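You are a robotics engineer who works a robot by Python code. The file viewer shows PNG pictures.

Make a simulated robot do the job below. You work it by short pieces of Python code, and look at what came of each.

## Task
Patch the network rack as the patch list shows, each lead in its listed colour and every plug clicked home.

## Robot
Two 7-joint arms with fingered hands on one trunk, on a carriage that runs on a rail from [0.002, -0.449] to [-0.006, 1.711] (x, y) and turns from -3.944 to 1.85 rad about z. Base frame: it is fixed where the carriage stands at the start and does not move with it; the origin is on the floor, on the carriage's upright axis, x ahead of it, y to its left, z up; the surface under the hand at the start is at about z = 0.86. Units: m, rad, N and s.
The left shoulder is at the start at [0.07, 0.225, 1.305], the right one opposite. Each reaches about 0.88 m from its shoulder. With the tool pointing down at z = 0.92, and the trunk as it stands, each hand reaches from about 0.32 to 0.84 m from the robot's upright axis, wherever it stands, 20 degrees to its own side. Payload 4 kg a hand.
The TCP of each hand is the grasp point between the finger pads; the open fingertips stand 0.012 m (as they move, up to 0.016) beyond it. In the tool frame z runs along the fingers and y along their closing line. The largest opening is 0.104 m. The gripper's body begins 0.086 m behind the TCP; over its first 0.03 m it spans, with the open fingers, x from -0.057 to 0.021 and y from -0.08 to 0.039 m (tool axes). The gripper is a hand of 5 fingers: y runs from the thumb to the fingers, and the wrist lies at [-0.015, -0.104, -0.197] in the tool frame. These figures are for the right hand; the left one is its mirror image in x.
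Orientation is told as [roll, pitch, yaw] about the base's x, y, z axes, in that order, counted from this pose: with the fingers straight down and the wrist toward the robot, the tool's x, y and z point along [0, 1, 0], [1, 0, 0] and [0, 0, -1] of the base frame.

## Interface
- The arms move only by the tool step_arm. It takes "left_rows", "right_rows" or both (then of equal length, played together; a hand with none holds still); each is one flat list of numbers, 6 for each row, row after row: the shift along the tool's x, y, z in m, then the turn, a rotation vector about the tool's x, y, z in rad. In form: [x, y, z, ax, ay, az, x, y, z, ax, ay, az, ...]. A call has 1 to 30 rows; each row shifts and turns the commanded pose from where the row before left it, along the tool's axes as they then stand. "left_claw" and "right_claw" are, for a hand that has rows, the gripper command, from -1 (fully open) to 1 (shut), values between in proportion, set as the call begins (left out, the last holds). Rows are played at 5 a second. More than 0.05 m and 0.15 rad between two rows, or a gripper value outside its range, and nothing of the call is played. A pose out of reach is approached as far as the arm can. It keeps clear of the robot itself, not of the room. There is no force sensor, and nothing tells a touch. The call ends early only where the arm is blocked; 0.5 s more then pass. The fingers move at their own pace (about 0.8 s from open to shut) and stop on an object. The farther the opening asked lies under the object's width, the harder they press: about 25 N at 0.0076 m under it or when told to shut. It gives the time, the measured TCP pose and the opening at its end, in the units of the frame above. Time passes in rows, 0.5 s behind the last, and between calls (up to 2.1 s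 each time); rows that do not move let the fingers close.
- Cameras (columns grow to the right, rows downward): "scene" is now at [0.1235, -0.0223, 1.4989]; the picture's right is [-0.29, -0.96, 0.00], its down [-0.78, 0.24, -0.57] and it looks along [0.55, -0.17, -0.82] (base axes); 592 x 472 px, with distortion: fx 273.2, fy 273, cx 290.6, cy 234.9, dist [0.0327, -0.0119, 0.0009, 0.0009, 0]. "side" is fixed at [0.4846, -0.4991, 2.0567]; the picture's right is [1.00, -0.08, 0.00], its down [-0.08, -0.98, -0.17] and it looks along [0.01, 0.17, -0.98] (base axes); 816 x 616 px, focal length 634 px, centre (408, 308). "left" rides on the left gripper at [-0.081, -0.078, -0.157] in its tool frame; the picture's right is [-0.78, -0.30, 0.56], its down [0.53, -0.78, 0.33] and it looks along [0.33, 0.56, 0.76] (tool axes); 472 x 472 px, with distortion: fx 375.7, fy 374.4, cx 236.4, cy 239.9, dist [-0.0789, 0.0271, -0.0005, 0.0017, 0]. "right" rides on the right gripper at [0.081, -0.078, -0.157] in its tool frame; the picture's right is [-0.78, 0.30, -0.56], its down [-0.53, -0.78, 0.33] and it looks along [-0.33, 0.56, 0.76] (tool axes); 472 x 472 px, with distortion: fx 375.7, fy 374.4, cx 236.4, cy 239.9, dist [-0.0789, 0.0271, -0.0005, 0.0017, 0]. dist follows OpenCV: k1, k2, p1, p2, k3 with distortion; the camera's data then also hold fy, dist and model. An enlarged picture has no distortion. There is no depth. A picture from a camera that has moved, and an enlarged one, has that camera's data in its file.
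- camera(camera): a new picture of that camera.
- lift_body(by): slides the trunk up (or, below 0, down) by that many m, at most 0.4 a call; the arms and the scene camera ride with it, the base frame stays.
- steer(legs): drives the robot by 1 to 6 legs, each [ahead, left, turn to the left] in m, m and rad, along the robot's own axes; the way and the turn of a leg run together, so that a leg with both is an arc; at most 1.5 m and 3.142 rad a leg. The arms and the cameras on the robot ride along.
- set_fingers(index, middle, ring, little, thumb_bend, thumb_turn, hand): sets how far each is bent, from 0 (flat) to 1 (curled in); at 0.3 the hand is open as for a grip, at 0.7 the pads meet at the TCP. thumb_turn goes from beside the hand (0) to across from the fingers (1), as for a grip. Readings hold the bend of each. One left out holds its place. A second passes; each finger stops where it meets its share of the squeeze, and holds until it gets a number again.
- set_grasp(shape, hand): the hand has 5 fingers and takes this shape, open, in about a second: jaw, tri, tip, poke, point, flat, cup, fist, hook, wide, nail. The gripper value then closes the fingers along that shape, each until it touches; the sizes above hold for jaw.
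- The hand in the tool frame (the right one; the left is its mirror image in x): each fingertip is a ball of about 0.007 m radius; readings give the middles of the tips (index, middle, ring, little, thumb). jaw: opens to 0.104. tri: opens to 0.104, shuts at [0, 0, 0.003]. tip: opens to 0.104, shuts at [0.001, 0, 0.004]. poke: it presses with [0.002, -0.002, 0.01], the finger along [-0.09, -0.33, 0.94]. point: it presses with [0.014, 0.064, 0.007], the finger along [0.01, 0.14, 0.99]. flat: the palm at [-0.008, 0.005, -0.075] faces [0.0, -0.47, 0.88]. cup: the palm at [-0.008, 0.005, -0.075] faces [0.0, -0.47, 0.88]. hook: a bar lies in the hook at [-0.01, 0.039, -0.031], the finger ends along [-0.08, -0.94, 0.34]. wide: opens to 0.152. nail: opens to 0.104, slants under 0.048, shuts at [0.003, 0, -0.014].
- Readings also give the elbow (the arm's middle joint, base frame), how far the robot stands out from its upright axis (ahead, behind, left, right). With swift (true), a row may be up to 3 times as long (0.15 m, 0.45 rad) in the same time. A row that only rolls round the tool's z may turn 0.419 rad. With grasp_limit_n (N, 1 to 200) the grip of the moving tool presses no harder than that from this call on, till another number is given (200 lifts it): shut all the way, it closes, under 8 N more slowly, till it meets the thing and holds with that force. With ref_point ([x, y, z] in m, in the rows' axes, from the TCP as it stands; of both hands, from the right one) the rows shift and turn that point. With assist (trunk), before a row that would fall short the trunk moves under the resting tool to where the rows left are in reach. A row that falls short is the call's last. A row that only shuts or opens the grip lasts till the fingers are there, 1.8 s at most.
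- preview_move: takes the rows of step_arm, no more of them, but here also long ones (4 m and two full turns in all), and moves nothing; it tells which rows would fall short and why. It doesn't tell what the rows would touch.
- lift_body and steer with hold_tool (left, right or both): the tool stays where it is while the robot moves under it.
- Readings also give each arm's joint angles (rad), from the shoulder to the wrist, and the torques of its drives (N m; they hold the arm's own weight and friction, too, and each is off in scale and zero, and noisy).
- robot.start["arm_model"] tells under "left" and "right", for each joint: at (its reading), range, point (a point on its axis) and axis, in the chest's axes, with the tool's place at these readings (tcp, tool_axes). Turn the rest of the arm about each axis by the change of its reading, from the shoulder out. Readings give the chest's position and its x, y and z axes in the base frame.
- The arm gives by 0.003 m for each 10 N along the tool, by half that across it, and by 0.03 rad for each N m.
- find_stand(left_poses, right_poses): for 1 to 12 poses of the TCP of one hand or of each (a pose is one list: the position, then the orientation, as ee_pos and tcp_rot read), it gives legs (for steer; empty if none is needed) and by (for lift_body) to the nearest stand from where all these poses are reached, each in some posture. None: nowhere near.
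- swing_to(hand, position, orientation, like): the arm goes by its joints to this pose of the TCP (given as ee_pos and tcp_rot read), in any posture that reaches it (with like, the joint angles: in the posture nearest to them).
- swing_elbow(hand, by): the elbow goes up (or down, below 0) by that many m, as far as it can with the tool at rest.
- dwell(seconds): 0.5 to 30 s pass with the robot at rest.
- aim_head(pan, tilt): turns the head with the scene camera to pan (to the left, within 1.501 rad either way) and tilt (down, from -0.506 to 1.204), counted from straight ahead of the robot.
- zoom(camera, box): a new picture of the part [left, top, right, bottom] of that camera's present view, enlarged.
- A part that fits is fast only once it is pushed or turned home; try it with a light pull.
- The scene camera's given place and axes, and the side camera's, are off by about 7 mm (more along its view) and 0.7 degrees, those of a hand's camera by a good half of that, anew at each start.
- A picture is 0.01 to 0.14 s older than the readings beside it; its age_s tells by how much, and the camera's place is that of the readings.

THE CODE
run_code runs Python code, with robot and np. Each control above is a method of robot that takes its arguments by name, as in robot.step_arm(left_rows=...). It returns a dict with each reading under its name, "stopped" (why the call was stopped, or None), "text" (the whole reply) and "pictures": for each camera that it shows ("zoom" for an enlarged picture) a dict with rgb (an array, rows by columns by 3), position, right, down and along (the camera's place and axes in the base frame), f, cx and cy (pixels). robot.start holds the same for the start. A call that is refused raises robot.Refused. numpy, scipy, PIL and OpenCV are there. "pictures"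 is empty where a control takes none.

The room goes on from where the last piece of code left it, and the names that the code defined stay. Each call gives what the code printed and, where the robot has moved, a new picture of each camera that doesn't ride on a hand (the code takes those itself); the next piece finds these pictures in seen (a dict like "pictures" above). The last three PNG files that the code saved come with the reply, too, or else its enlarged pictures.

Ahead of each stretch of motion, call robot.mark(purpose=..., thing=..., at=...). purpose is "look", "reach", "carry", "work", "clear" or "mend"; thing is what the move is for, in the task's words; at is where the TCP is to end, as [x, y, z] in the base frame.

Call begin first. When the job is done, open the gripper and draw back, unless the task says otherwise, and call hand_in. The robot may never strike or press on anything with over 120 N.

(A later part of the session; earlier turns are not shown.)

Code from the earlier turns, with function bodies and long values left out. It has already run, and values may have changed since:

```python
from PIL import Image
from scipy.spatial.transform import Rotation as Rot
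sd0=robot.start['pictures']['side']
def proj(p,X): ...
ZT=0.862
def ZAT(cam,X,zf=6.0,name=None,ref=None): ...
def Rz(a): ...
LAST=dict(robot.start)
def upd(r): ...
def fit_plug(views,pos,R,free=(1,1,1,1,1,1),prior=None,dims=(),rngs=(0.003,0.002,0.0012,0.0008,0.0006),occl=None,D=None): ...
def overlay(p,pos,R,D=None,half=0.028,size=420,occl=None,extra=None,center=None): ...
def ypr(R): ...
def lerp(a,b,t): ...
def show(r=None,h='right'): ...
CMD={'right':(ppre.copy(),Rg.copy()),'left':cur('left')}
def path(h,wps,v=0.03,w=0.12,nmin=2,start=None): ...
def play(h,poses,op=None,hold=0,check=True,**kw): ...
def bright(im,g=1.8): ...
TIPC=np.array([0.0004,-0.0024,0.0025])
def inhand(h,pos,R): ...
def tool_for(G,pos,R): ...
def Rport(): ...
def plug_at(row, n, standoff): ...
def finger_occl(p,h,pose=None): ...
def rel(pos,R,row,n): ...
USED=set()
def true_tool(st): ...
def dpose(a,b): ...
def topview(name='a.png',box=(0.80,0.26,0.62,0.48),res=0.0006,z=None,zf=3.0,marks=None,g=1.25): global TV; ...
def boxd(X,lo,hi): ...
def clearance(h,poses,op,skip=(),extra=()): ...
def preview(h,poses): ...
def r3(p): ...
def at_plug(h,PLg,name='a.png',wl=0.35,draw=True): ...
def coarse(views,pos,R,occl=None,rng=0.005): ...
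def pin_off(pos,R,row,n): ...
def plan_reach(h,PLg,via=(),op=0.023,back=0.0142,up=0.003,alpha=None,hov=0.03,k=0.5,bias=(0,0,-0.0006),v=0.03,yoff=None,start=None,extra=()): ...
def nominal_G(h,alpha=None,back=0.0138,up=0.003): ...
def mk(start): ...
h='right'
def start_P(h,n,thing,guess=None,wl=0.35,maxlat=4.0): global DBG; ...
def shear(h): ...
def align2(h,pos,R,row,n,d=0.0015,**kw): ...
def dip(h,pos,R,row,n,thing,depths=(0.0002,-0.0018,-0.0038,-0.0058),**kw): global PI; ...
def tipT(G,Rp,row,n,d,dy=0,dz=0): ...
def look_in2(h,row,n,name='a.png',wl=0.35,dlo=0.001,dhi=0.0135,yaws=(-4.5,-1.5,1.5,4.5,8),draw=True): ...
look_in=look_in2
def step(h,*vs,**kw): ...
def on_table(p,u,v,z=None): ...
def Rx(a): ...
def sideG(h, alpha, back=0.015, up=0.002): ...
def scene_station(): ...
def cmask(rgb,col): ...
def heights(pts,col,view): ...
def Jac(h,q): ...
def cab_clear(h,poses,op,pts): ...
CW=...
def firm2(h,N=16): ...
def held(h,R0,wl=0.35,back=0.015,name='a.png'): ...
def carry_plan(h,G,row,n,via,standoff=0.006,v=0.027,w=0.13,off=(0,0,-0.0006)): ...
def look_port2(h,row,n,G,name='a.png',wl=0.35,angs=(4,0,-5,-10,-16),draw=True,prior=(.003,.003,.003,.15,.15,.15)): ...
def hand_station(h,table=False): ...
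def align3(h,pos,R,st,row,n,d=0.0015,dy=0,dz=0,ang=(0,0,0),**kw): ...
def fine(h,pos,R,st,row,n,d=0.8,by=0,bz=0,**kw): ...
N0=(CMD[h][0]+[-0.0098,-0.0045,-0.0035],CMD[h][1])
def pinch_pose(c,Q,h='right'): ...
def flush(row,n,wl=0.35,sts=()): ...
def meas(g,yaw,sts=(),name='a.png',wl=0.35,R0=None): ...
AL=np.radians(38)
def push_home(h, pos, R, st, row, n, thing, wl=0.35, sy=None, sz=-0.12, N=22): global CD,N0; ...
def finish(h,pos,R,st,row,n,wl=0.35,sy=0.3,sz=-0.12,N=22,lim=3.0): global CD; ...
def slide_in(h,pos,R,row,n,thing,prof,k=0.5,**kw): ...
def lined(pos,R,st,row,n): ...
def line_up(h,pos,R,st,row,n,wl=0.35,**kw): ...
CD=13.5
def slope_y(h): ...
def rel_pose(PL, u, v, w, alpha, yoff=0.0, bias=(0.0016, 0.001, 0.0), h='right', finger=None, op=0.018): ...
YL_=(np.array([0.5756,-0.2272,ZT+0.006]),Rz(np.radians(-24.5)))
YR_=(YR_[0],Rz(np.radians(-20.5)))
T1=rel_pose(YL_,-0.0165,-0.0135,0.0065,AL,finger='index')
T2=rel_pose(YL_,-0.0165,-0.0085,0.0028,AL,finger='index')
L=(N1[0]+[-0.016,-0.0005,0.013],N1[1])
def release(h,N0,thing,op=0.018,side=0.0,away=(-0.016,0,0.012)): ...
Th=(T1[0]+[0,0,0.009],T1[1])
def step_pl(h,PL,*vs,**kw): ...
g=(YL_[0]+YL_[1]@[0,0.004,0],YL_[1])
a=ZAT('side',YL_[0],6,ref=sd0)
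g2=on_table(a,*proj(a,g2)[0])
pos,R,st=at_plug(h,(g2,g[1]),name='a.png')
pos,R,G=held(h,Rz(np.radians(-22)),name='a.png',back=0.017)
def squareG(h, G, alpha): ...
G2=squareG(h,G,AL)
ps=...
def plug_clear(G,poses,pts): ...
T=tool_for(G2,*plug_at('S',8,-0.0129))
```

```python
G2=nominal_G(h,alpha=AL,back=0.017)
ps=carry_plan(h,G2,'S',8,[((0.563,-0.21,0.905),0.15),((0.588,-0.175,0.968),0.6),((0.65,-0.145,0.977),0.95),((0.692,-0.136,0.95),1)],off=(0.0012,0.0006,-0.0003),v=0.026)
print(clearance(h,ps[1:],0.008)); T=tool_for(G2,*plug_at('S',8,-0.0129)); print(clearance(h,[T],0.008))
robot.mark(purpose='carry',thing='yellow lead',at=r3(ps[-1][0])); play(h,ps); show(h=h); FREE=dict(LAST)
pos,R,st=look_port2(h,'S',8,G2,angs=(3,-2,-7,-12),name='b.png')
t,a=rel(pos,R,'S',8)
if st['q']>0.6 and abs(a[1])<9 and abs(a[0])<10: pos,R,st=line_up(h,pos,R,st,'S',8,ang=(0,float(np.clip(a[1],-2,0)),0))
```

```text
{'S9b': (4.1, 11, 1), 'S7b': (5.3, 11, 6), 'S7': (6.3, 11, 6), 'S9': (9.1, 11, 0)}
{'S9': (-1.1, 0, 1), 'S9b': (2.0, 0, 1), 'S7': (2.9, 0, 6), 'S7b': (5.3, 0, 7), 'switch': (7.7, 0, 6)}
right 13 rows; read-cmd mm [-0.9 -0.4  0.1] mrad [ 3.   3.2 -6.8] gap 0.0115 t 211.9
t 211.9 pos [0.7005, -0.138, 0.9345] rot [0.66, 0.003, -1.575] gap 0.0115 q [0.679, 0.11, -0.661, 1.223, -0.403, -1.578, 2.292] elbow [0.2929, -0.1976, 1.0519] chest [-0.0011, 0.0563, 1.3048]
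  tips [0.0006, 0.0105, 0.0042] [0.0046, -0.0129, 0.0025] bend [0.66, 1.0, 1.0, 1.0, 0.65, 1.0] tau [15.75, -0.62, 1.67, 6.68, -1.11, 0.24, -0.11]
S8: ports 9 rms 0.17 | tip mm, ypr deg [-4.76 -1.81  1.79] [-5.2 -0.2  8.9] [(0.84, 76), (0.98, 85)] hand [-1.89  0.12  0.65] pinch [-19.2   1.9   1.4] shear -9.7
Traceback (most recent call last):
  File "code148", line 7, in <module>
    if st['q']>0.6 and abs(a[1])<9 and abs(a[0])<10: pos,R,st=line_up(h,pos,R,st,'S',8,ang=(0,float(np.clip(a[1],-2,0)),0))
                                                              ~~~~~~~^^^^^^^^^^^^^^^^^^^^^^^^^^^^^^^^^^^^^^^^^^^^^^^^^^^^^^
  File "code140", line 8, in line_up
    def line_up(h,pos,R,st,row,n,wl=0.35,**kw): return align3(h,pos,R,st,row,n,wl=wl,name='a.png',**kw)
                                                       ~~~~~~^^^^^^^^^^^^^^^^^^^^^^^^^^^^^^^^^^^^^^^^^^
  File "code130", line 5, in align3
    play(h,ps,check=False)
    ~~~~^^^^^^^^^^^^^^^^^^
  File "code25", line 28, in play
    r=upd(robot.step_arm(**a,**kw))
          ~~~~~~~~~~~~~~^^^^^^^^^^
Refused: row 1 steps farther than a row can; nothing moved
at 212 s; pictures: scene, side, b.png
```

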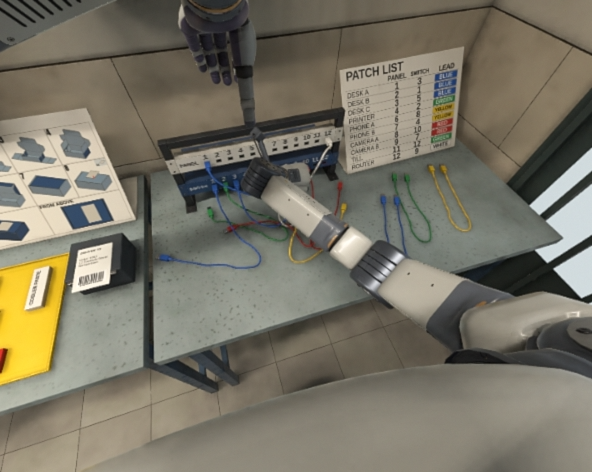

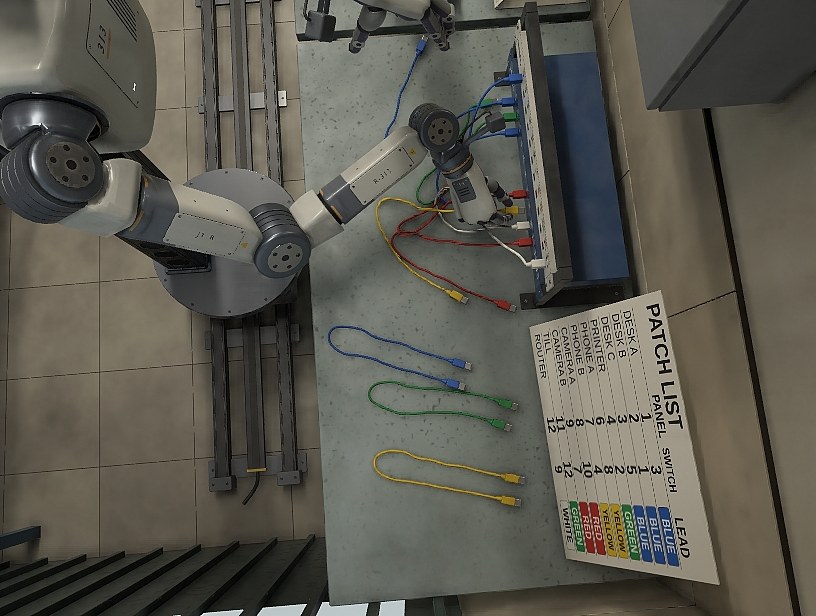

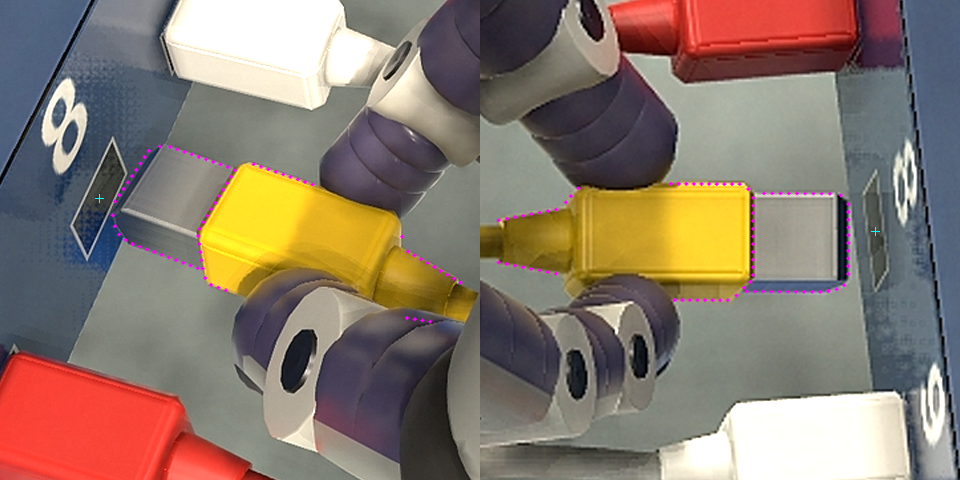

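```python
def align3(h,pos,R,st,row,n,d=0.0015,dy=0,dz=0,ang=(0,0,0),**kw):
    G=inhand(h,pos,R); T0=st['T']; Gt=(T0[1].T@(pos-T0[0]),T0[1].T@R); Rp=Rport()@Rot.from_euler('ZYX',np.radians(ang)).as_matrix()
    d0=max(-rel(pos,R,row,n)[0][0]*1e-3,d+0.002)
    ps=[tipT(G,Rp,row,n,x,dy,dz) for x in (d0-0.0003,(d0+d)/2,d)]
    k=int(np.ceil(Rot.from_matrix(CMD[h][1].T@ps[0][1]).magnitude()/0.075)); ps=[lerp(CMD[h],ps[0],(i+1)/k) for i in range(k-1)]+ps
    play(h,ps,check=False)
    return look_port2(h,row,n,Gt,angs=(0,-5),**kw)
pos,R,st=line_up(h,pos,R,st,'S',8,ang=(-1.0,0,3.0))
t,a=rel(pos,R,'S',8); print(clearance(h,[(CMD[h][0]+[0.0145,0,0],CMD[h][1])],0.008))
if st['q']>0.6 and abs(t[1])<1.75 and abs(t[2])<1.6 and abs(a[0])<3 and abs(a[1])<4 and abs(a[2])<5: pos,R,st=push_home(h,pos,R,st,'S',8,'yellow lead',sy=slope_y(h)*0.7)
show(h=h)
```

```text
right 4 rows; read-cmd mm [-0.8 -2.3  1. ] mrad [ 8.  -1.3 -7.3] gap 0.0102 t 213.3
S8: ports 7 rms 0.27 | tip mm, ypr deg [-1.88 -0.13 -1.32] [1.3 1.1 1.2] [(0.86, 80), (0.93, 75)] hand [-1.56 -0.63  0.78] pinch [-18.4   2.6   2.3] shear -4.1
{'S9': (-0.5, 0, 1), 'S7': (0.2, 0, 7), 'S7b': (1.2, 0, 7), 'S9b': (2.9, 0, 1), 'switch': (7.7, 0, 0)}
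lean slopes 0.37 -0.12
right 6 rows; read-cmd mm [-3.6 -4.   1.8] mrad [ 9.9  0.8 -9.5] gap 0.0101 t 215.0
S8 in: tip,ypr [ 1.42  0.8  -0.43] [ 9.7  3.2 -0. ] [(0.45, 65), (0.28, 40)] pin [-3.8  1.1] ports 7 hand [-3.3  -1.6   1.21] force [ 9.9  3.5 -1.9] index u,w [-9.5  4.5] thumb u,w [-14.9   0.3] shear 20.1
HOLD
t 215.0 pos [0.7122, -0.1405, 0.9348] rot [0.651, -0.093, -1.504] gap 0.0101 q [0.714, 0.115, -0.724, 1.152, -0.424, -1.527, 2.257] elbow [0.3001, -0.1952, 1.0588] chest [-0.0022, 0.0558, 1.3045]
  tips [0.0046, 0.0114, 0.0035] [-0.0028, -0.0088, 0.0004] bend [0.67, 1.0, 1.0, 1.0, 0.66, 1.0] tau [18.59, -3.23, 1.34, 6.82, -1.05, 1.65, 0.04]
at 215 s; pictures: scene, side, a.png, b.png
```

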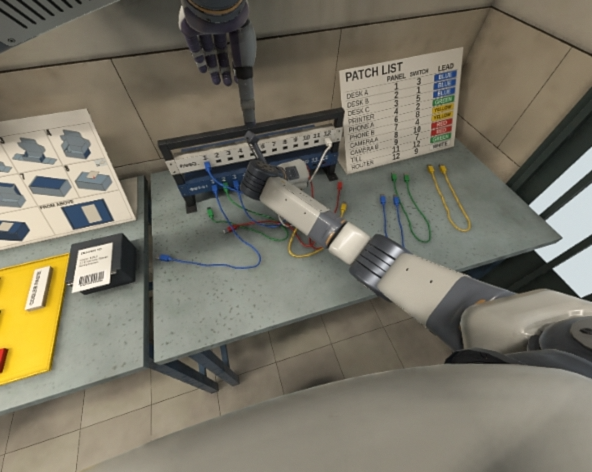

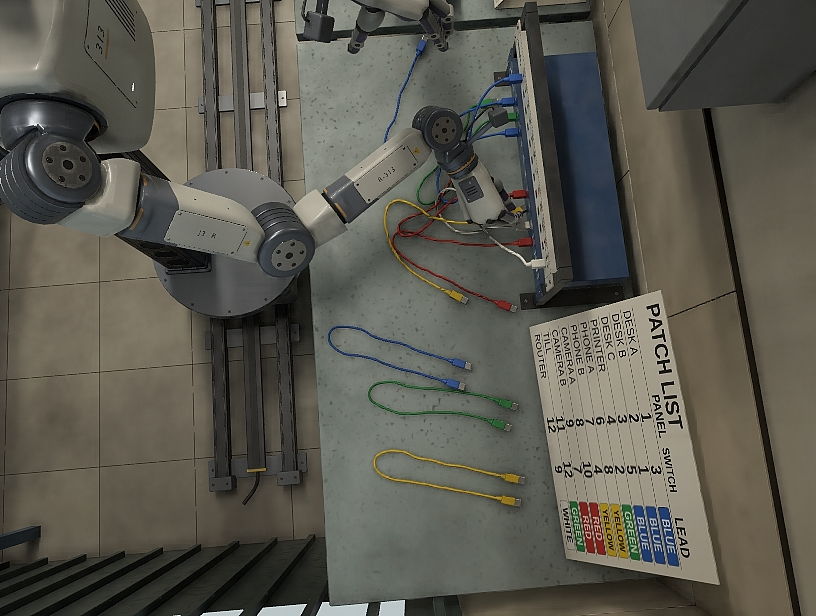

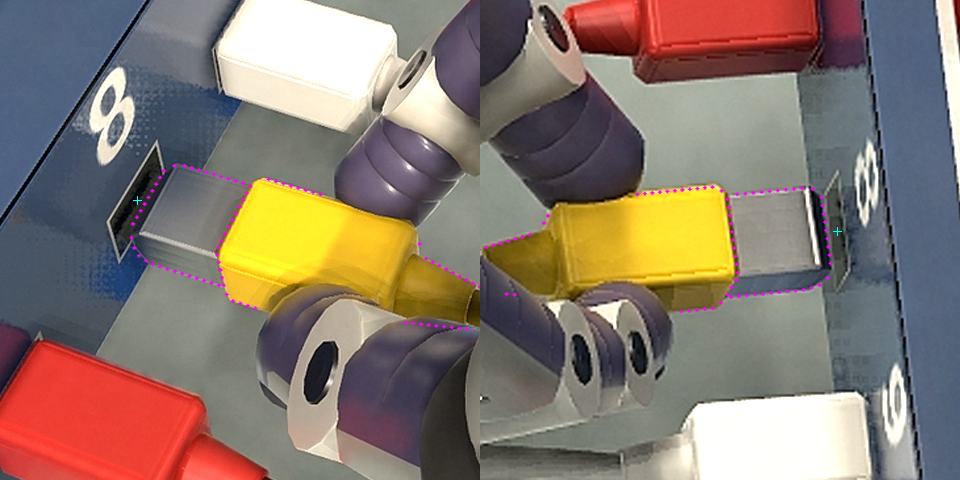

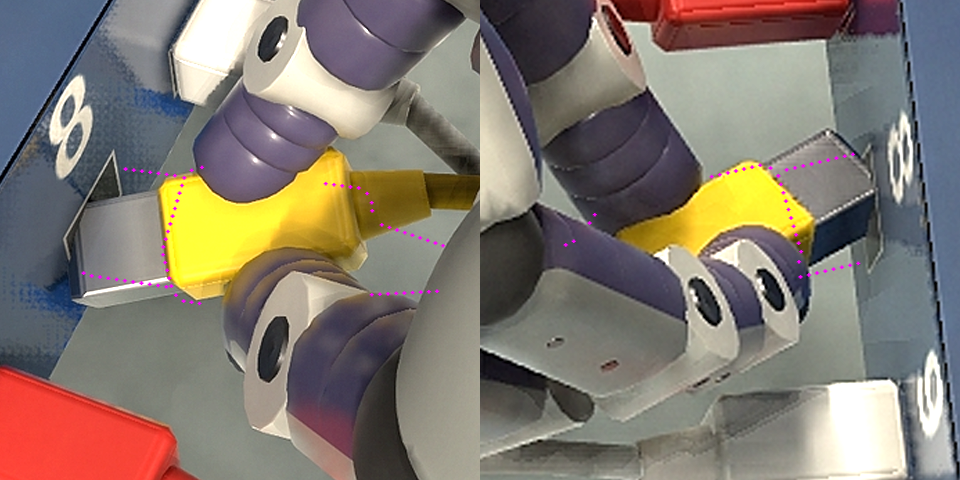

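```python
G2=nominal_G(h,alpha=AL,back=0.0165)
T=tool_for(G2,*plug_at('S',8,0.005)); T=(T[0]+[0.0012,0.0006,-0.0006],T[1]); print(dpose(T,CMD[h]))
robot.mark(purpose='mend',thing='yellow lead',at=r3(T[0]))
a0=CMD[h]; play(h,[(lerp(a0,T,0.4)[0],lerp(a0,T,0.1)[1]),(lerp(a0,T,0.8)[0],lerp(a0,T,0.55)[1]),T],check=False,grasp_limit_n=13,hold=1); show(h=h); print(shear(h))
def Gsh(h,G):
    # guess of the in-hand pose from the fingers' shear
    Q=Rot.from_rotvec([0,0,-np.radians(shear(h)-1)*(1 if h=='right' else -1)]).as_matrix(); c=TIPC*np.array([1 if h=='right' else -1,1,1]); return c+Q@(G[0]-c),Q@G[1]
pos,R,st=look_port2(h,'S',8,Gsh(h,G2),angs=(8,3,-2,-7,-12),name='a.png')
```

```text
(array([-12.89,  -1.13,   1.08]), array([103.4,  -8. , -73. ]))
right 4 rows; read-cmd mm [-2.3 -2.5  0.7] mrad [  1.   -1.8 -11.8] gap 0.0104 t 216.8
t 216.8 pos [0.7006, -0.1401, 0.9348] rot [0.665, 0.001, -1.58] gap 0.0104 q [0.682, 0.11, -0.667, 1.21, -0.403, -1.573, 2.304] elbow [0.295, -0.1977, 1.0487] chest [-0.0008, 0.0559, 1.3054]
  tips [0.0005, 0.0101, 0.0025] [0.0029, -0.0118, 0.0023] bend [0.68, 1.0, 1.0, 1.0, 0.66, 1.0] tau [16.7, -1.43, 2.12, 5.94, -1.14, 0.24, -0.15]
-6.254032743916468
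S8: ports 9 rms 0.2 | tip mm, ypr deg [-7.1  -7.24 -0.15] [-11.8   2.1   7. ] [(0.83, 70), (0.95, 82)] hand [-1.8  -0.45 -0.09] pinch [-16.4   3.6   1. ] shear -6.3
at 217 s; pictures: scene, side, a.png
```

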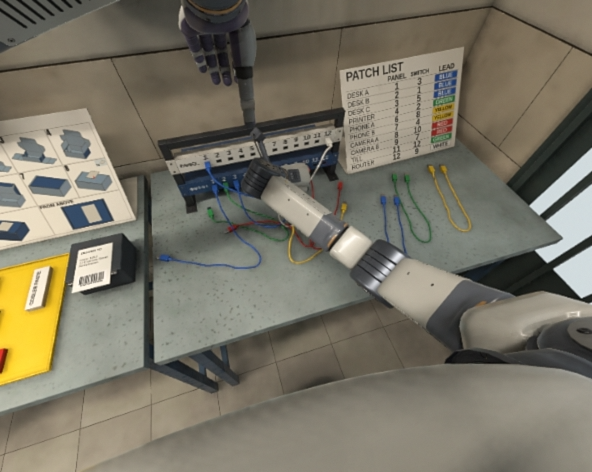

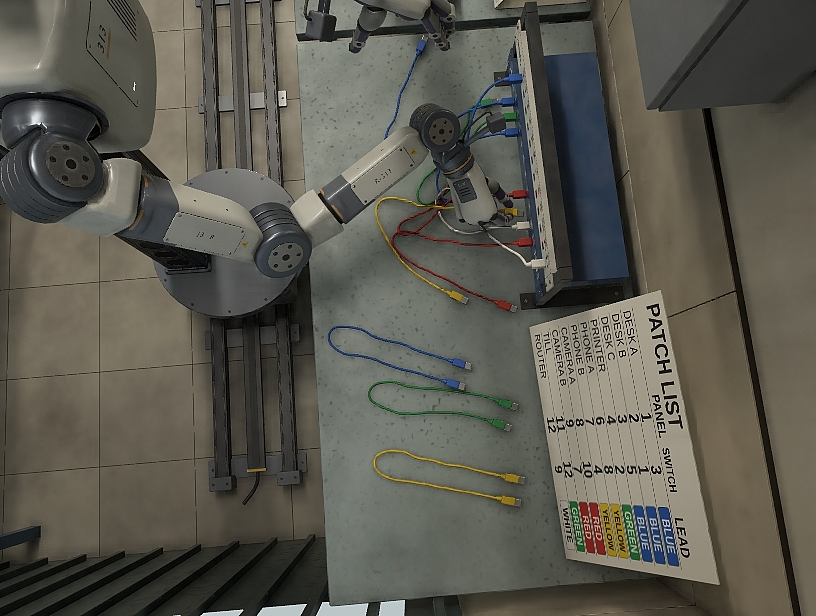

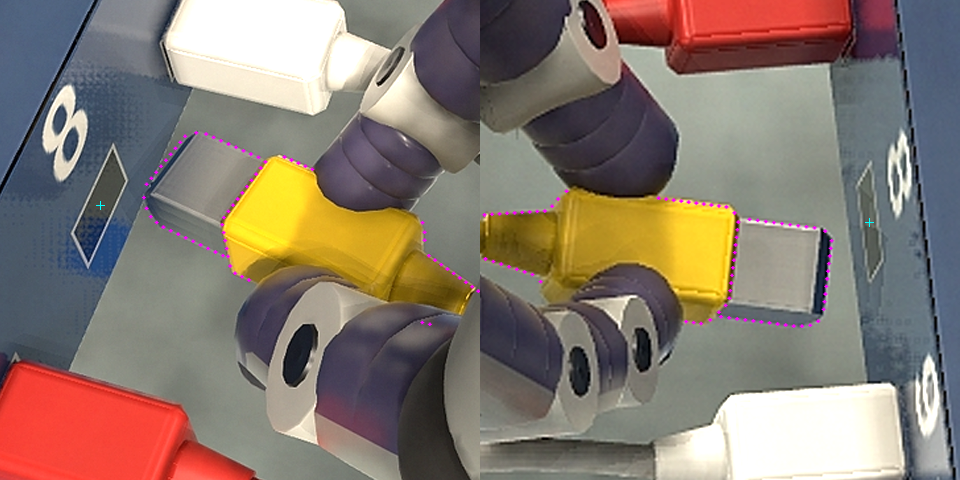

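```python
Gt=(st['T'][1].T@(pos-st['T'][0]),st['T'][1].T@R)
upd(robot.dwell(seconds=1.0)); show(h=h)
pos,R,st=look_port2(h,'S',8,Gsh(h,G2),angs=(6,2,-2),name='a.png')
a=ZAT('side',np.array([0.63,-0.15,0.93]),3.5,ref=sd0); Image.fromarray(bright(a['rgb'],1.3)).save('c.png')
```

```text
t 217.8 pos [0.7008, -0.14, 0.9349] rot [0.665, -0.001, -1.578] gap 0.0095 q [0.682, 0.11, -0.668, 1.21, -0.403, -1.573, 2.304] elbow [0.295, -0.1977, 1.0487] chest [-0.0007, 0.056, 1.3054]
  tips [0.0008, 0.0095, 0.0043] [0.0012, -0.0117, 0.0019] bend [0.67, 1.0, 1.0, 1.0, 0.66, 1.0] tau [16.37, -1.18, 1.81, 6.47, -1.13, 0.25, -0.1]
S8: ports 9 rms 0.31 | tip mm, ypr deg [-7.28 -5.43 -0.6 ] [-7.3  2.5  4.9] [(0.74, 78), (0.92, 76)] hand [-1.74 -0.48  0.21] pinch [-15.6   4.1   1.6] shear -1.1
at 218 s; pictures: scene, side, a.png, c.png
```

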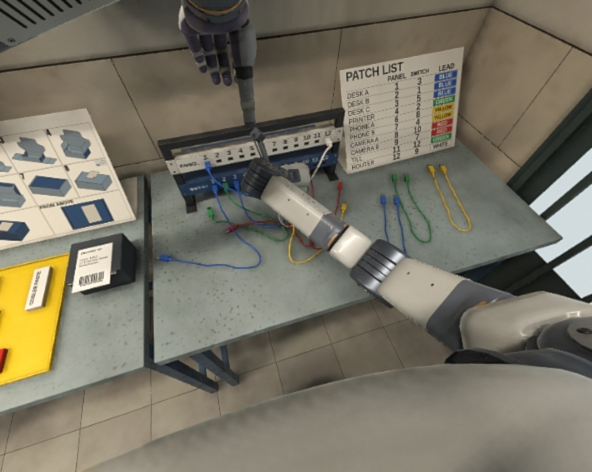

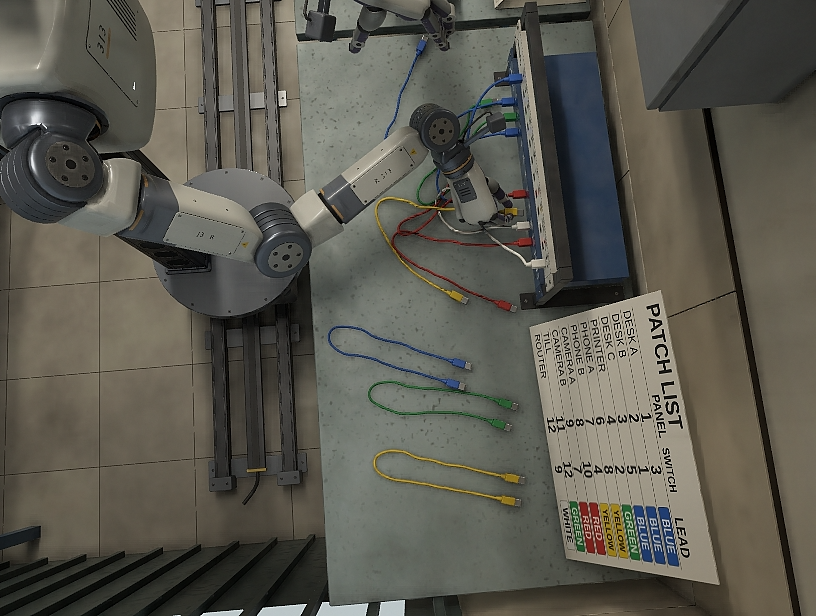

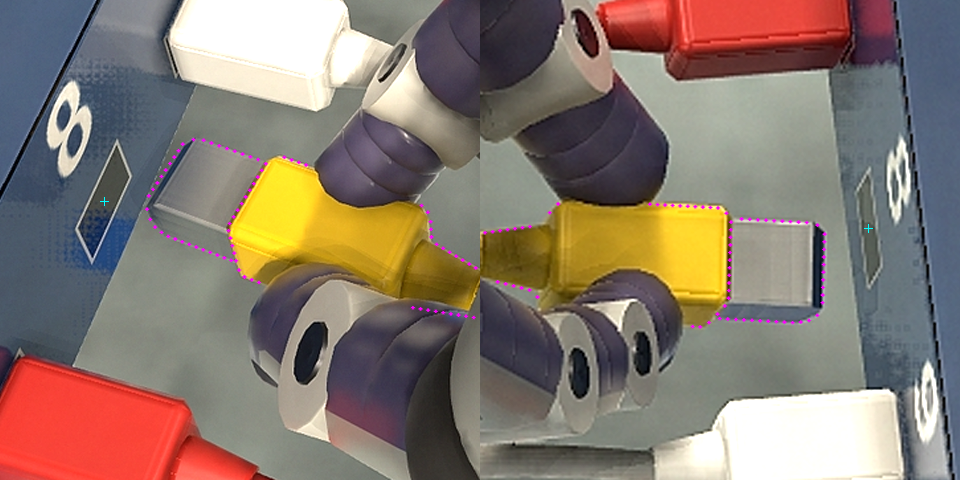

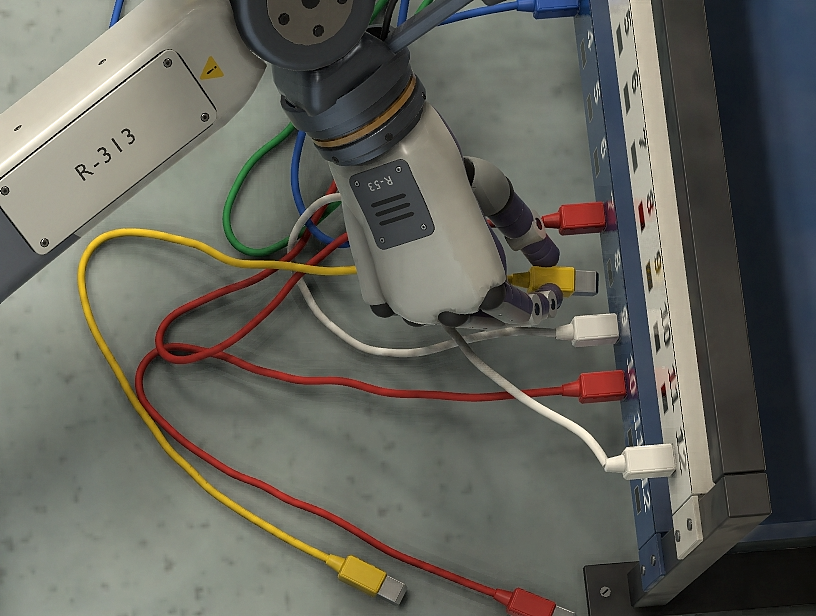

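```python
pos,R,st=line_up(h,pos,R,st,'S',8,ang=(-2.0,1.0,2.0),d=0.002,dy=-0.001,dz=0.0002)
def tight(pos,R,st,row,n,ty=0.65,tz=0.75):
    t,a=rel(pos,R,row,n); return st['q']>0.55 and abs(t[1]-0.1)<ty and abs(t[2]-0.2)<tz and abs(a[0])<3.2 and abs(a[1])<5 and abs(a[2])<4
print(tight(pos,R,st,'S',8))
```

```text
right 4 rows; read-cmd mm [-2.3 -0.8  2.2] mrad [ 0.6 -3.2 -5.1] gap 0.0095 t 218.8
S8: ports 8 rms 0.22 | tip mm, ypr deg [-2.77 -0.33  0.38] [-1.3  1.2  1.8] [(0.82, 78), (0.89, 74)] hand [-2.39 -0.27  0.61] pinch [-15.5   4.1   1.8] shear -1.1
True
at 219 s; pictures: scene, side, a.png
```

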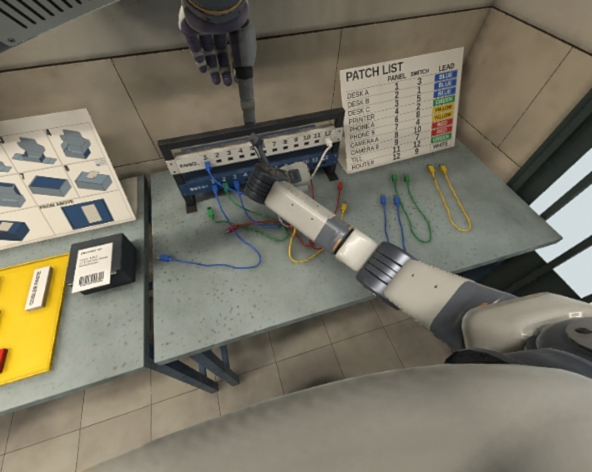

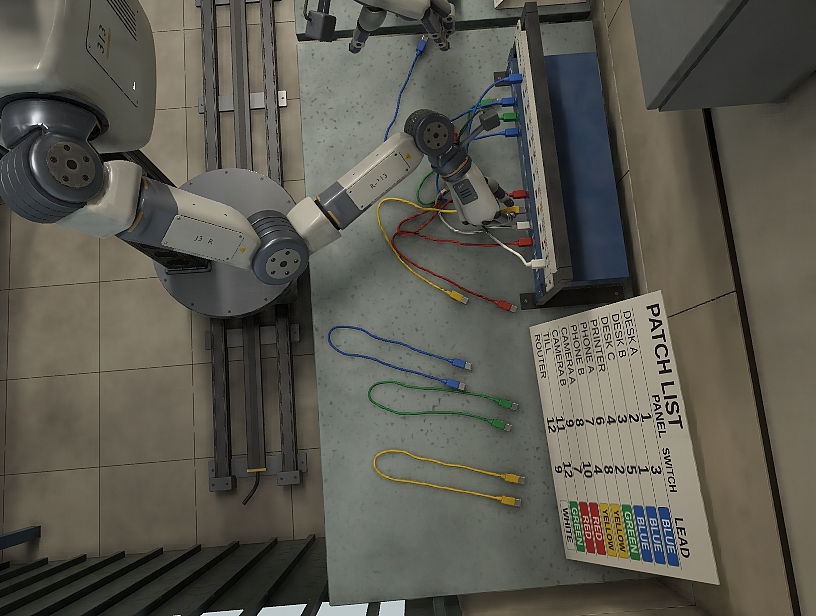

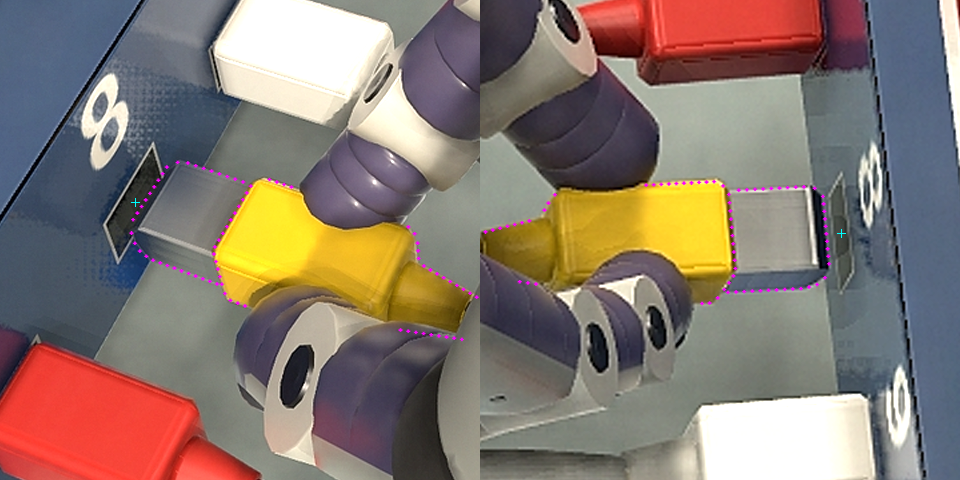

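```python
print(clearance(h,[(CMD[h][0]+[0.0135,0,0],CMD[h][1])],0.008))
def dip2(h,pos,R,row,n,thing,wl=0.35,k=0.5,to=3.2):
    global N0,CD
    t,a=rel(pos,R,row,n); cy,cz=k*(0.1-t[1]),k*(0.2-t[2]); a0=CMD[h]
    N0=(a0[0]+Rport()@(np.array([13.5-t[0],cy,cz])*1e-3),a0[1]); CD=to
    robot.mark(purpose='work',thing=thing,at=r3(N0[0]))
    ds=[d for d in (-1.0,0.4,1.8) if d>t[0]+0.9]+[to]
    step(h,*[(d-t[0],cy,cz) for d in ds])
    return look_in(h,row,n,wl=wl,name='b.png',dlo=0.0004,dhi=0.005)
def mid(h,pos,R,st,row,n,wl=0.35,sy=None,sz=-0.12,N=19,to=11.0):
    global CD
    sy=slope_y(h) if sy is None else sy
    t,a=rel(pos,R,row,n); pin=pin_off(pos,R,row,n)*1e3
    if not(st['q']>0.55 and t[0]>1.2 and abs(a[0])<5 and abs(a[1])<6 and abs(t[1])<0.9 and abs(t[2])<1.1): print('HOLD'); return pos,R,st
    ov0=CD-t[0]; cy,cz=np.clip(-0.9*pin[1:],-2.5,2.5); tot=to-CD; m=int(np.ceil(tot/2.4)); vs=[]
    if max(abs(cy),abs(cz))>1.2: vs.append((0.2,cy,cz))
    for i in range(m):
        adv=tot*(i+1)/m; cd=CD+adv; ov=max(ov0,np.interp(cd,[2,5,8,11,14],[0.3,2.2,3.2,4.2,6.3])); vs.append((adv,cy+sy*(ov-ov0),cz+sz*(ov-ov0)))
    step(h,*vs,grasp_limit_n=N); CD=to
    return look_in(h,row,n,wl=wl,name='c.png',dlo=0.002,dhi=0.0115)
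pos,R,st=dip2(h,pos,R,'S',8,'yellow lead')
pos,R,st=mid(h,pos,R,st,'S',8); show(h=h)
```

```text
{'S7': (0.2, 0, 6), 'S9': (0.5, 0, 1), 'S7b': (2.7, 0, 7), 'S9b': (4.6, 0, 1), 'switch': (5.3, 0, 0)}
right 4 rows; read-cmd mm [-2.9 -1.1 -0.6] mrad [ 1.6 -3.1 -6.1] gap 0.0095 t 220.1
S8 in: tip,ypr [ 2.62 -0.35  0.04] [-0.4  0.2  0.6] [(0.9, 59), (0.98, 52)] pin [-0.2  0.2] ports 9 hand [-2.65 -0.85  0.01] force [ 5.2  0.6 -1.2] index u,w [-12.5   1.6] thumb u,w [-15.7   2.4] shear -1.1
right 4 rows; read-cmd mm [-4.6 -3.6  0.2] mrad [  1.4  -1.1 -10.2] gap 0.0078 t 221.3
S8 in: tip,ypr [ 7.39  0.29 -0.21] [ 2.   0.  -0.1] [(0.9, 49), (0.97, 39)] pin [-0.7 -0.2] ports 9 hand [-4.42 -2.88  0.64] force [11.5  3.2 -1.7] index u,w [-11.6   1.9] thumb u,w [-15.3   1.6] shear 5.0
t 221.3 pos [0.7168, -0.1369, 0.9335] rot [0.684, -0.053, -1.485] gap 0.0078 q [0.7, 0.119, -0.698, 1.164, -0.417, -1.475, 2.265] elbow [0.2963, -0.1974, 1.0531] chest [-0.0013, 0.056, 1.3056]
  tips [0.0008, 0.0095, 0.0043] [-0.0009, -0.0099, 0.002] bend [0.68, 1.0, 1.0, 1.0, 0.66, 1.0] tau [19.12, -3.07, 2.05, 7.04, -1.24, 1.9, 0.07]
at 221 s; pictures: scene, side, b.png, c.png
```

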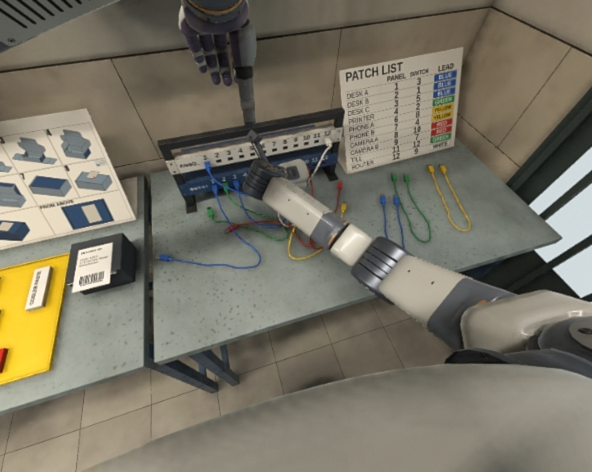

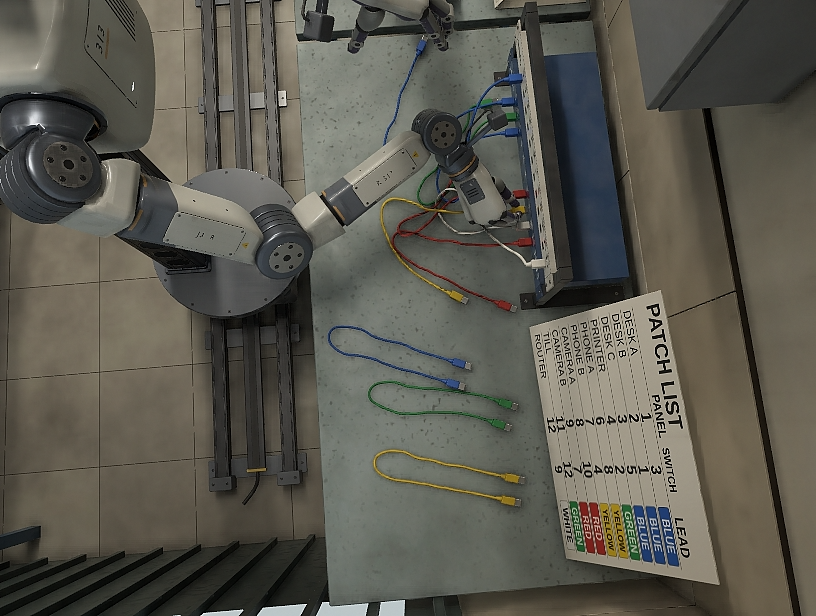

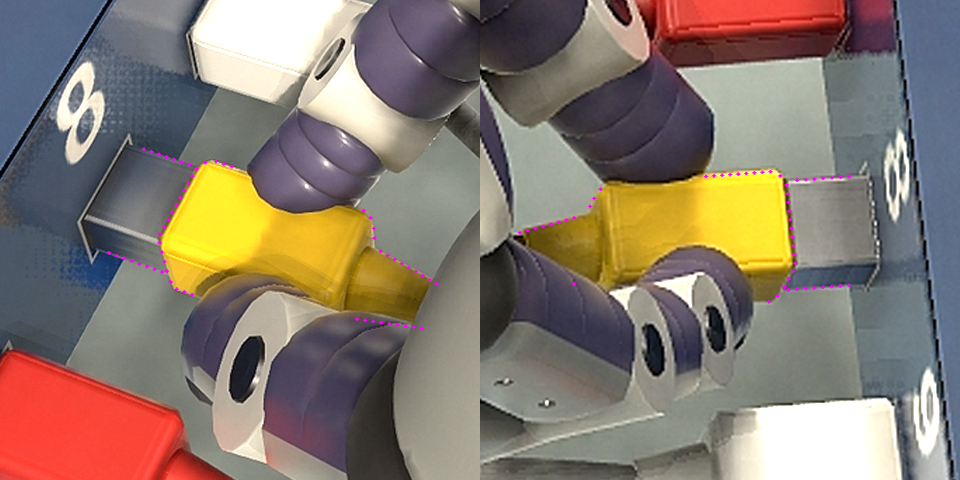

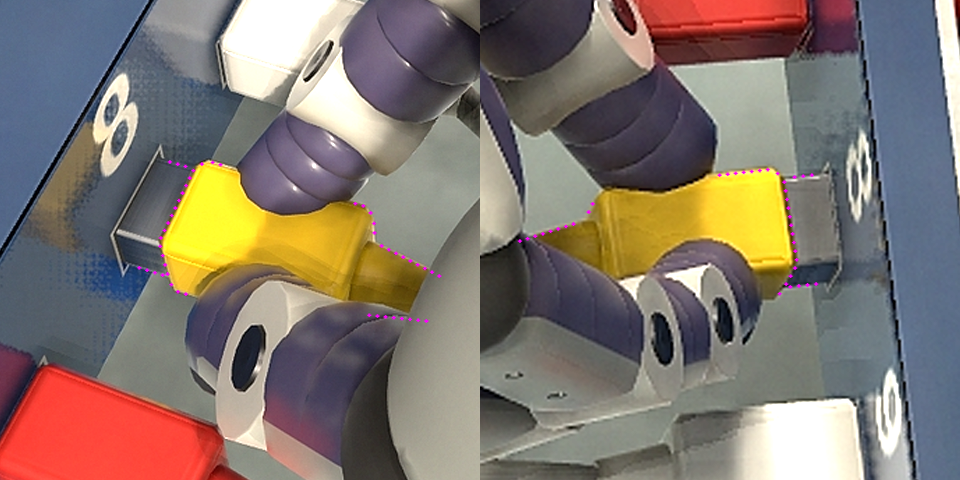

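```python
pos,R,st=finish(h,pos,R,st,'S',8,sy=0.5); show(h=h)
topview('a.png',box=(0.78,0.14,0.70,0.44),res=0.00065)
```

```text
right 5 rows; read-cmd mm [-8.8 -6.6  0.3] mrad [ -0.8   0.7 -16.3] gap 0.007 t 222.6
S8 in: tip,ypr [13.16  0.57  0.18] [ 0.5 -0.4 -0.3] [(0.84, 38), (0.84, 32)] pin [ 0.3 -0. ] ports 9 hand [-9.21 -5.18  0.97] force [19.9  5.9 -2. ] index u,w [-10.3   1.6] thumb u,w [-14.6   1.2] shear 6.2
t 222.6 pos [0.7243, -0.1358, 0.9332] rot [0.682, -0.055, -1.491] gap 0.007 q [0.726, 0.098, -0.695, 1.107, -0.422, -1.459, 2.272] elbow [0.3033, -0.1926, 1.0611] chest [-0.0041, 0.0546, 1.305]
  tips [0.0008, 0.0095, 0.0043] [-0.0012, -0.009, 0.0019] bend [0.67, 1.0, 1.0, 1.0, 0.66, 1.0] tau [22.24, -4.59, 1.53, 8.29, -1.26, 3.6, 0.07]
at 223 s; pictures: scene, side, c.png, a.png
```

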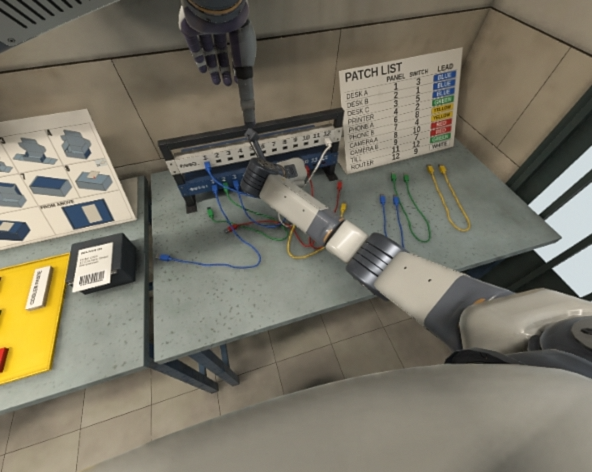

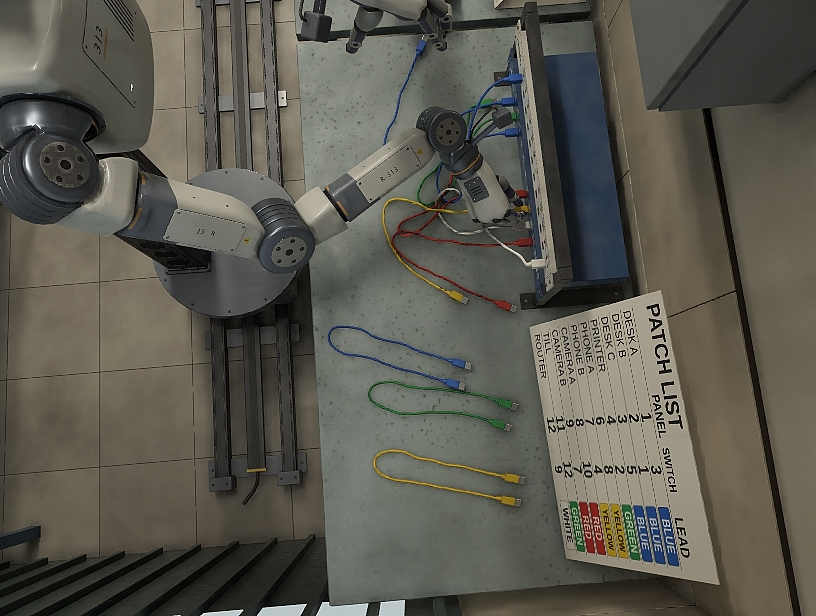

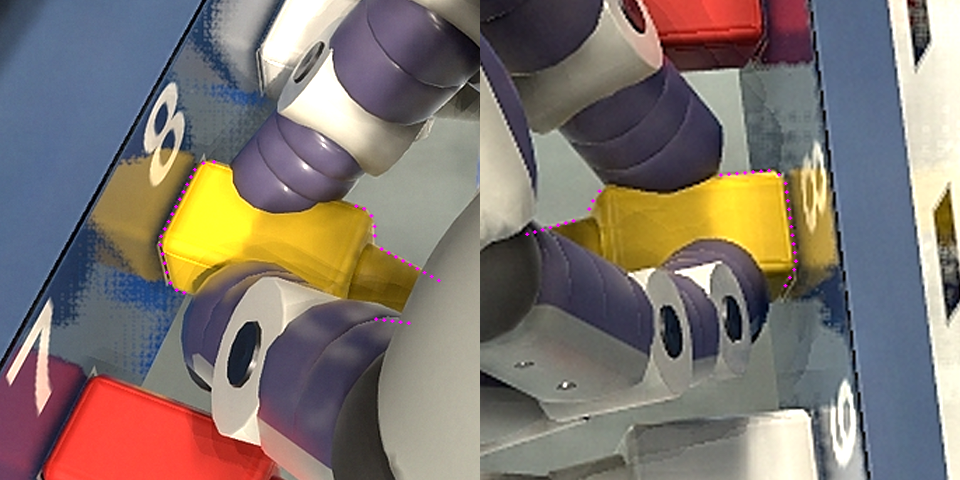

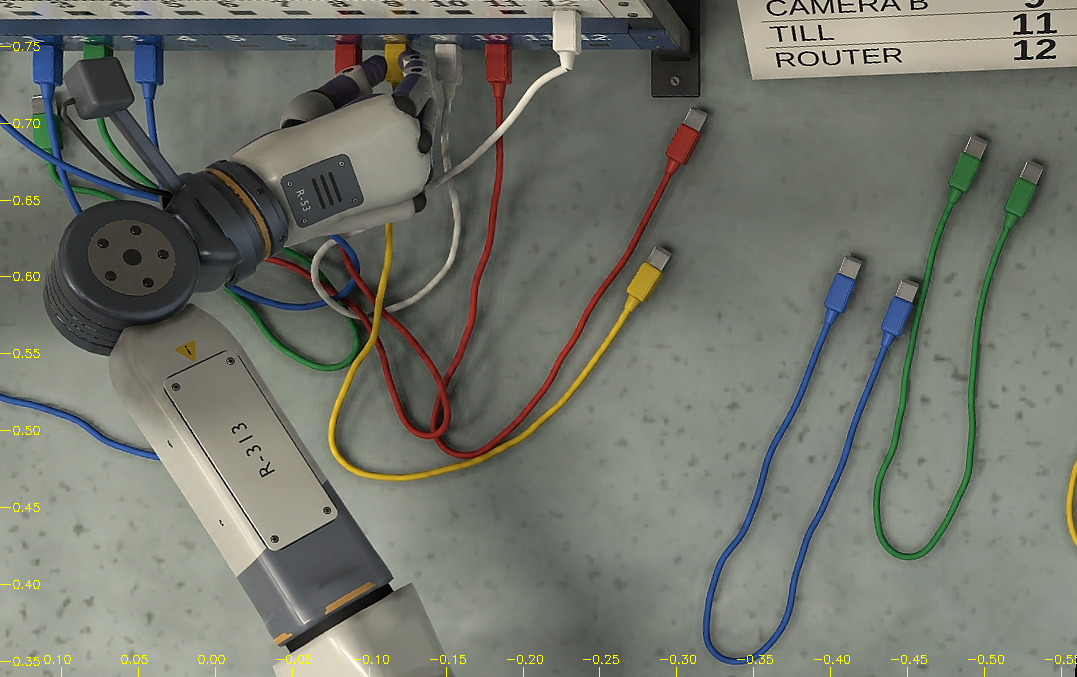

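```python
USED.add(('S',8))
def meas1(g,yaws,name='a.png',wl=0.35,roll=0,rng=0.01):
    g=np.array([g[0],g[1],ZT+0.006]); v_=ZAT('side',g,6,ref=sd0); v_['wl']=wl; best=None
    for yy in yaws:
        R0=Rz(np.radians(yy))@Rx(np.radians(roll)); g2=coarse([v_],g,R0,rng=rng); g2=on_table(v_,*proj(v_,g2)[0],z=ZT+(0.007 if roll else 0.006))
        o=fit_plug([v_],g2,R0,prior=(.005,.005,.0005,.05,.05,.2) if not roll else (.005,.0005,.005,.05,.2,.05))
        if best is None or o[3][0][0]>best[3][0][0]: best=o
    print('plug',best[0],np.round(np.degrees(ypr(best[1])),1),best[3]); im=overlay(v_,best[0],best[1],size=400,half=0.035)
    if name: Image.fromarray(im).save(name)
    return (best[0],Rz(ypr(best[1])[0])@Rx(np.radians(roll)))
YM=meas1(TV(652,270)[:2],(-28,-36,-44),name='a.png'); RR_=meas1(TV(690,128)[:2],(-18,-26,-34),name='b.png')
AL=np.radians(42)
L=(N0[0]+[-0.013,0,0.02],N0[1])
ps=plan_reach(h,YM,via=[((0.665,-0.15,0.985),0.15),((0.60,-0.235,0.975),0.75)],alpha=AL,back=0.016,yoff=0,hov=0.025,k=0.1,op=0.022,bias=(0.0018,0.0008,0.0),start=L,extra=[RR_])
print(len(ps),cab_clear(h,ps,0.022,CW)); preview(h,[N0,L]+ps)
```

```text
plug [ 0.6075 -0.2844  0.8671] [-32.6  -1.8   0.7] [(0.93, 109)]
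plug [ 0.6977 -0.3086  0.8671] [-27.8  -2.1   2.2] [(0.96, 112)]
clearance {'table': (1.1, 11, 6)}
13 [(13, 15, -25), (25, 13, -37), (28, 0, -27), (19, 0, -28), (20, 6, -30), (27, 6, -25), (43, 6, -19), (53, 6, -10), (60, 7, -5), (67, 9, -3), (66, 21, -61), (58, 21, -45), (52, 21, -32)]
15 rows: every row is in reach
at 223 s; pictures: scene, side, a.png, b.png
```

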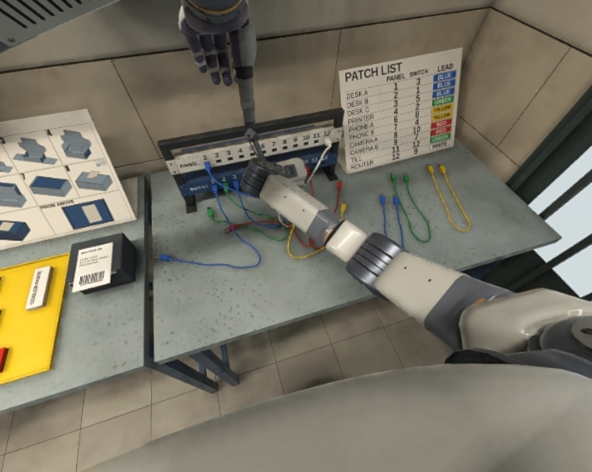

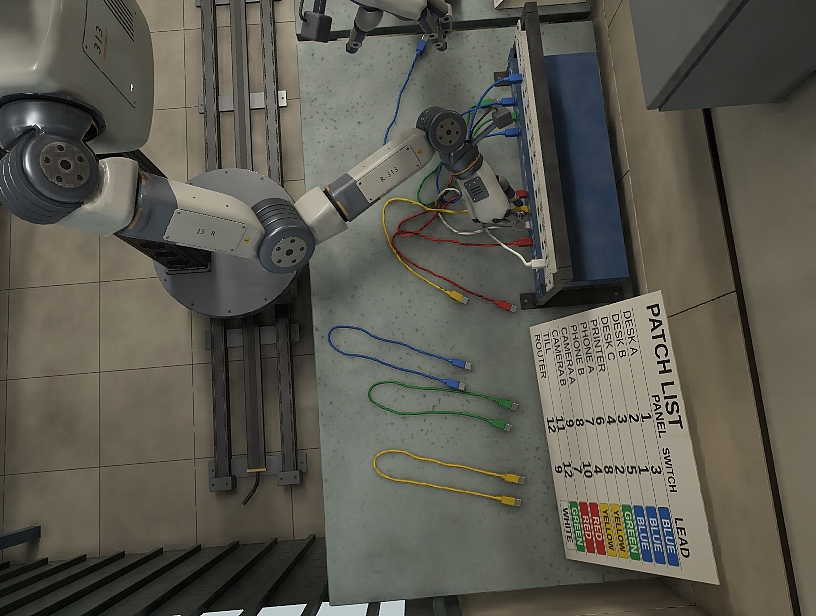

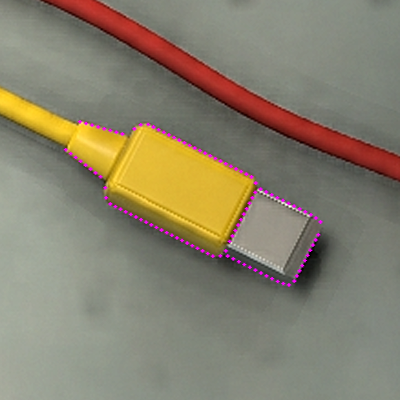

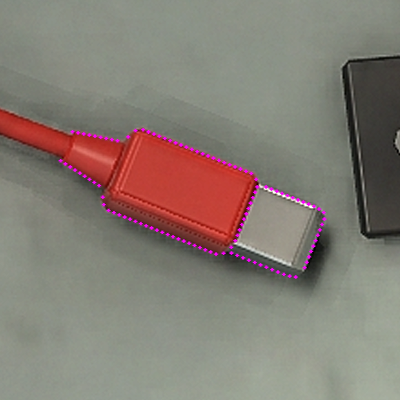

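```python
release(h,N0,'yellow lead',op=0.015,side=0.0,away=(-0.013,0,0.02))
B0=(0.0019,0.0008,0.0)
T1=rel_pose(YM,-0.016,0.015,0.0065,AL,finger='thumb',bias=B0); T2=rel_pose(YM,-0.016,0.0105,0.0028,AL,finger='thumb',bias=B0); a0=CMD[h]
ps=path(h,[(np.array([0.665,-0.15,0.982]),lerp(a0,T1,0.15)[1]),(np.array([0.60,-0.235,0.965]),lerp(a0,T1,0.75)[1]),(T1[0]+[0,0,0.022],T1[1]),T1],v=0.029)+[lerp(T1,T2,0.15),lerp(T1,T2,0.6),T2]
print(clearance(h,ps[1:],0.018))
robot.mark(purpose='reach',thing='yellow lead',at=r3(T2[0])); play(h,ps,op=0.018); show(h=h)
def at_plug2(h,g,name='a.png',wl=0.35):
    a=ZAT('side',g[0],6,ref=sd0); a['wl']=wl; oc=[finger_occl(a,h)]; g2=coarse([a],*g,occl=oc); g2=on_table(a,*proj(a,g2)[0],z=g[0][2])
    o=fit_plug([a],g2,g[1],occl=oc,prior=(.004,.004,.0005,.04,.04,.15)); print('side fit',o[0],np.round(np.degrees(ypr(o[1])),1),o[3])
    return at_plug(h,(o[0],o[1]) if o[3][0][0]>0.7 else g,name=name,wl=wl)
pos,R,st=at_plug2(h,(YM[0]+YM[1]@[0,-0.003,0],YM[1])); c=st['c']
Image.fromarray(flush('S',8)).save('c.png')
```

```text
right 2 rows; read-cmd mm [-3.1 -2.6 -1.4] mrad [-1.8  0.6 -7.3] gap 0.0077 t 223.7
right 4 rows; read-cmd mm [ 0.2 -2.8 -0.2] mrad [ 1.5 -2.1 -7.2] gap 0.0164 t 225.0
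{'table': (0.8, 13, 6)}
right 15 rows; read-cmd mm [-1.9  0.4  1.1] mrad [ 1.7 -1.  -2.4] gap 0.0172 t 228.3
t 228.3 pos [0.5891, -0.2786, 0.8726] rot [0.733, 0.002, -2.142] gap 0.0172 q [0.429, 0.178, -0.449, 1.311, -0.6, -1.778, 2.627] elbow [0.2241, -0.2225, 1.0075] chest [-0.0003, 0.0566, 1.3052]
  tips [0.0001, 0.0167, 0.0034] [0.0002, -0.017, 0.0033] bend [0.62, 0.93, 0.95, 0.96, 0.64, 1.0] tau [12.32, 1.26, 1.68, 6.21, -0.89, -0.1, -0.12]
side fit [ 0.6064 -0.2861  0.8672] [-32.8  -1.7   1.4] [(0.85, 103)]
ports 0 None | pinch centre in plug frame mm [-16.4   0.7   2.8] yaw diff 0.9 moved [-0.7 -0.2 -0.1] [(0.84, 99)] hand [-1.94  0.96 -0.16] [ 1.   0.8 -2.3]
S 8 [13.14  0.35  0.15] [-0.1 -0.2 -0.6] [(0.99, 79)]
at 228 s; pictures: scene, side, a.png, c.png
```

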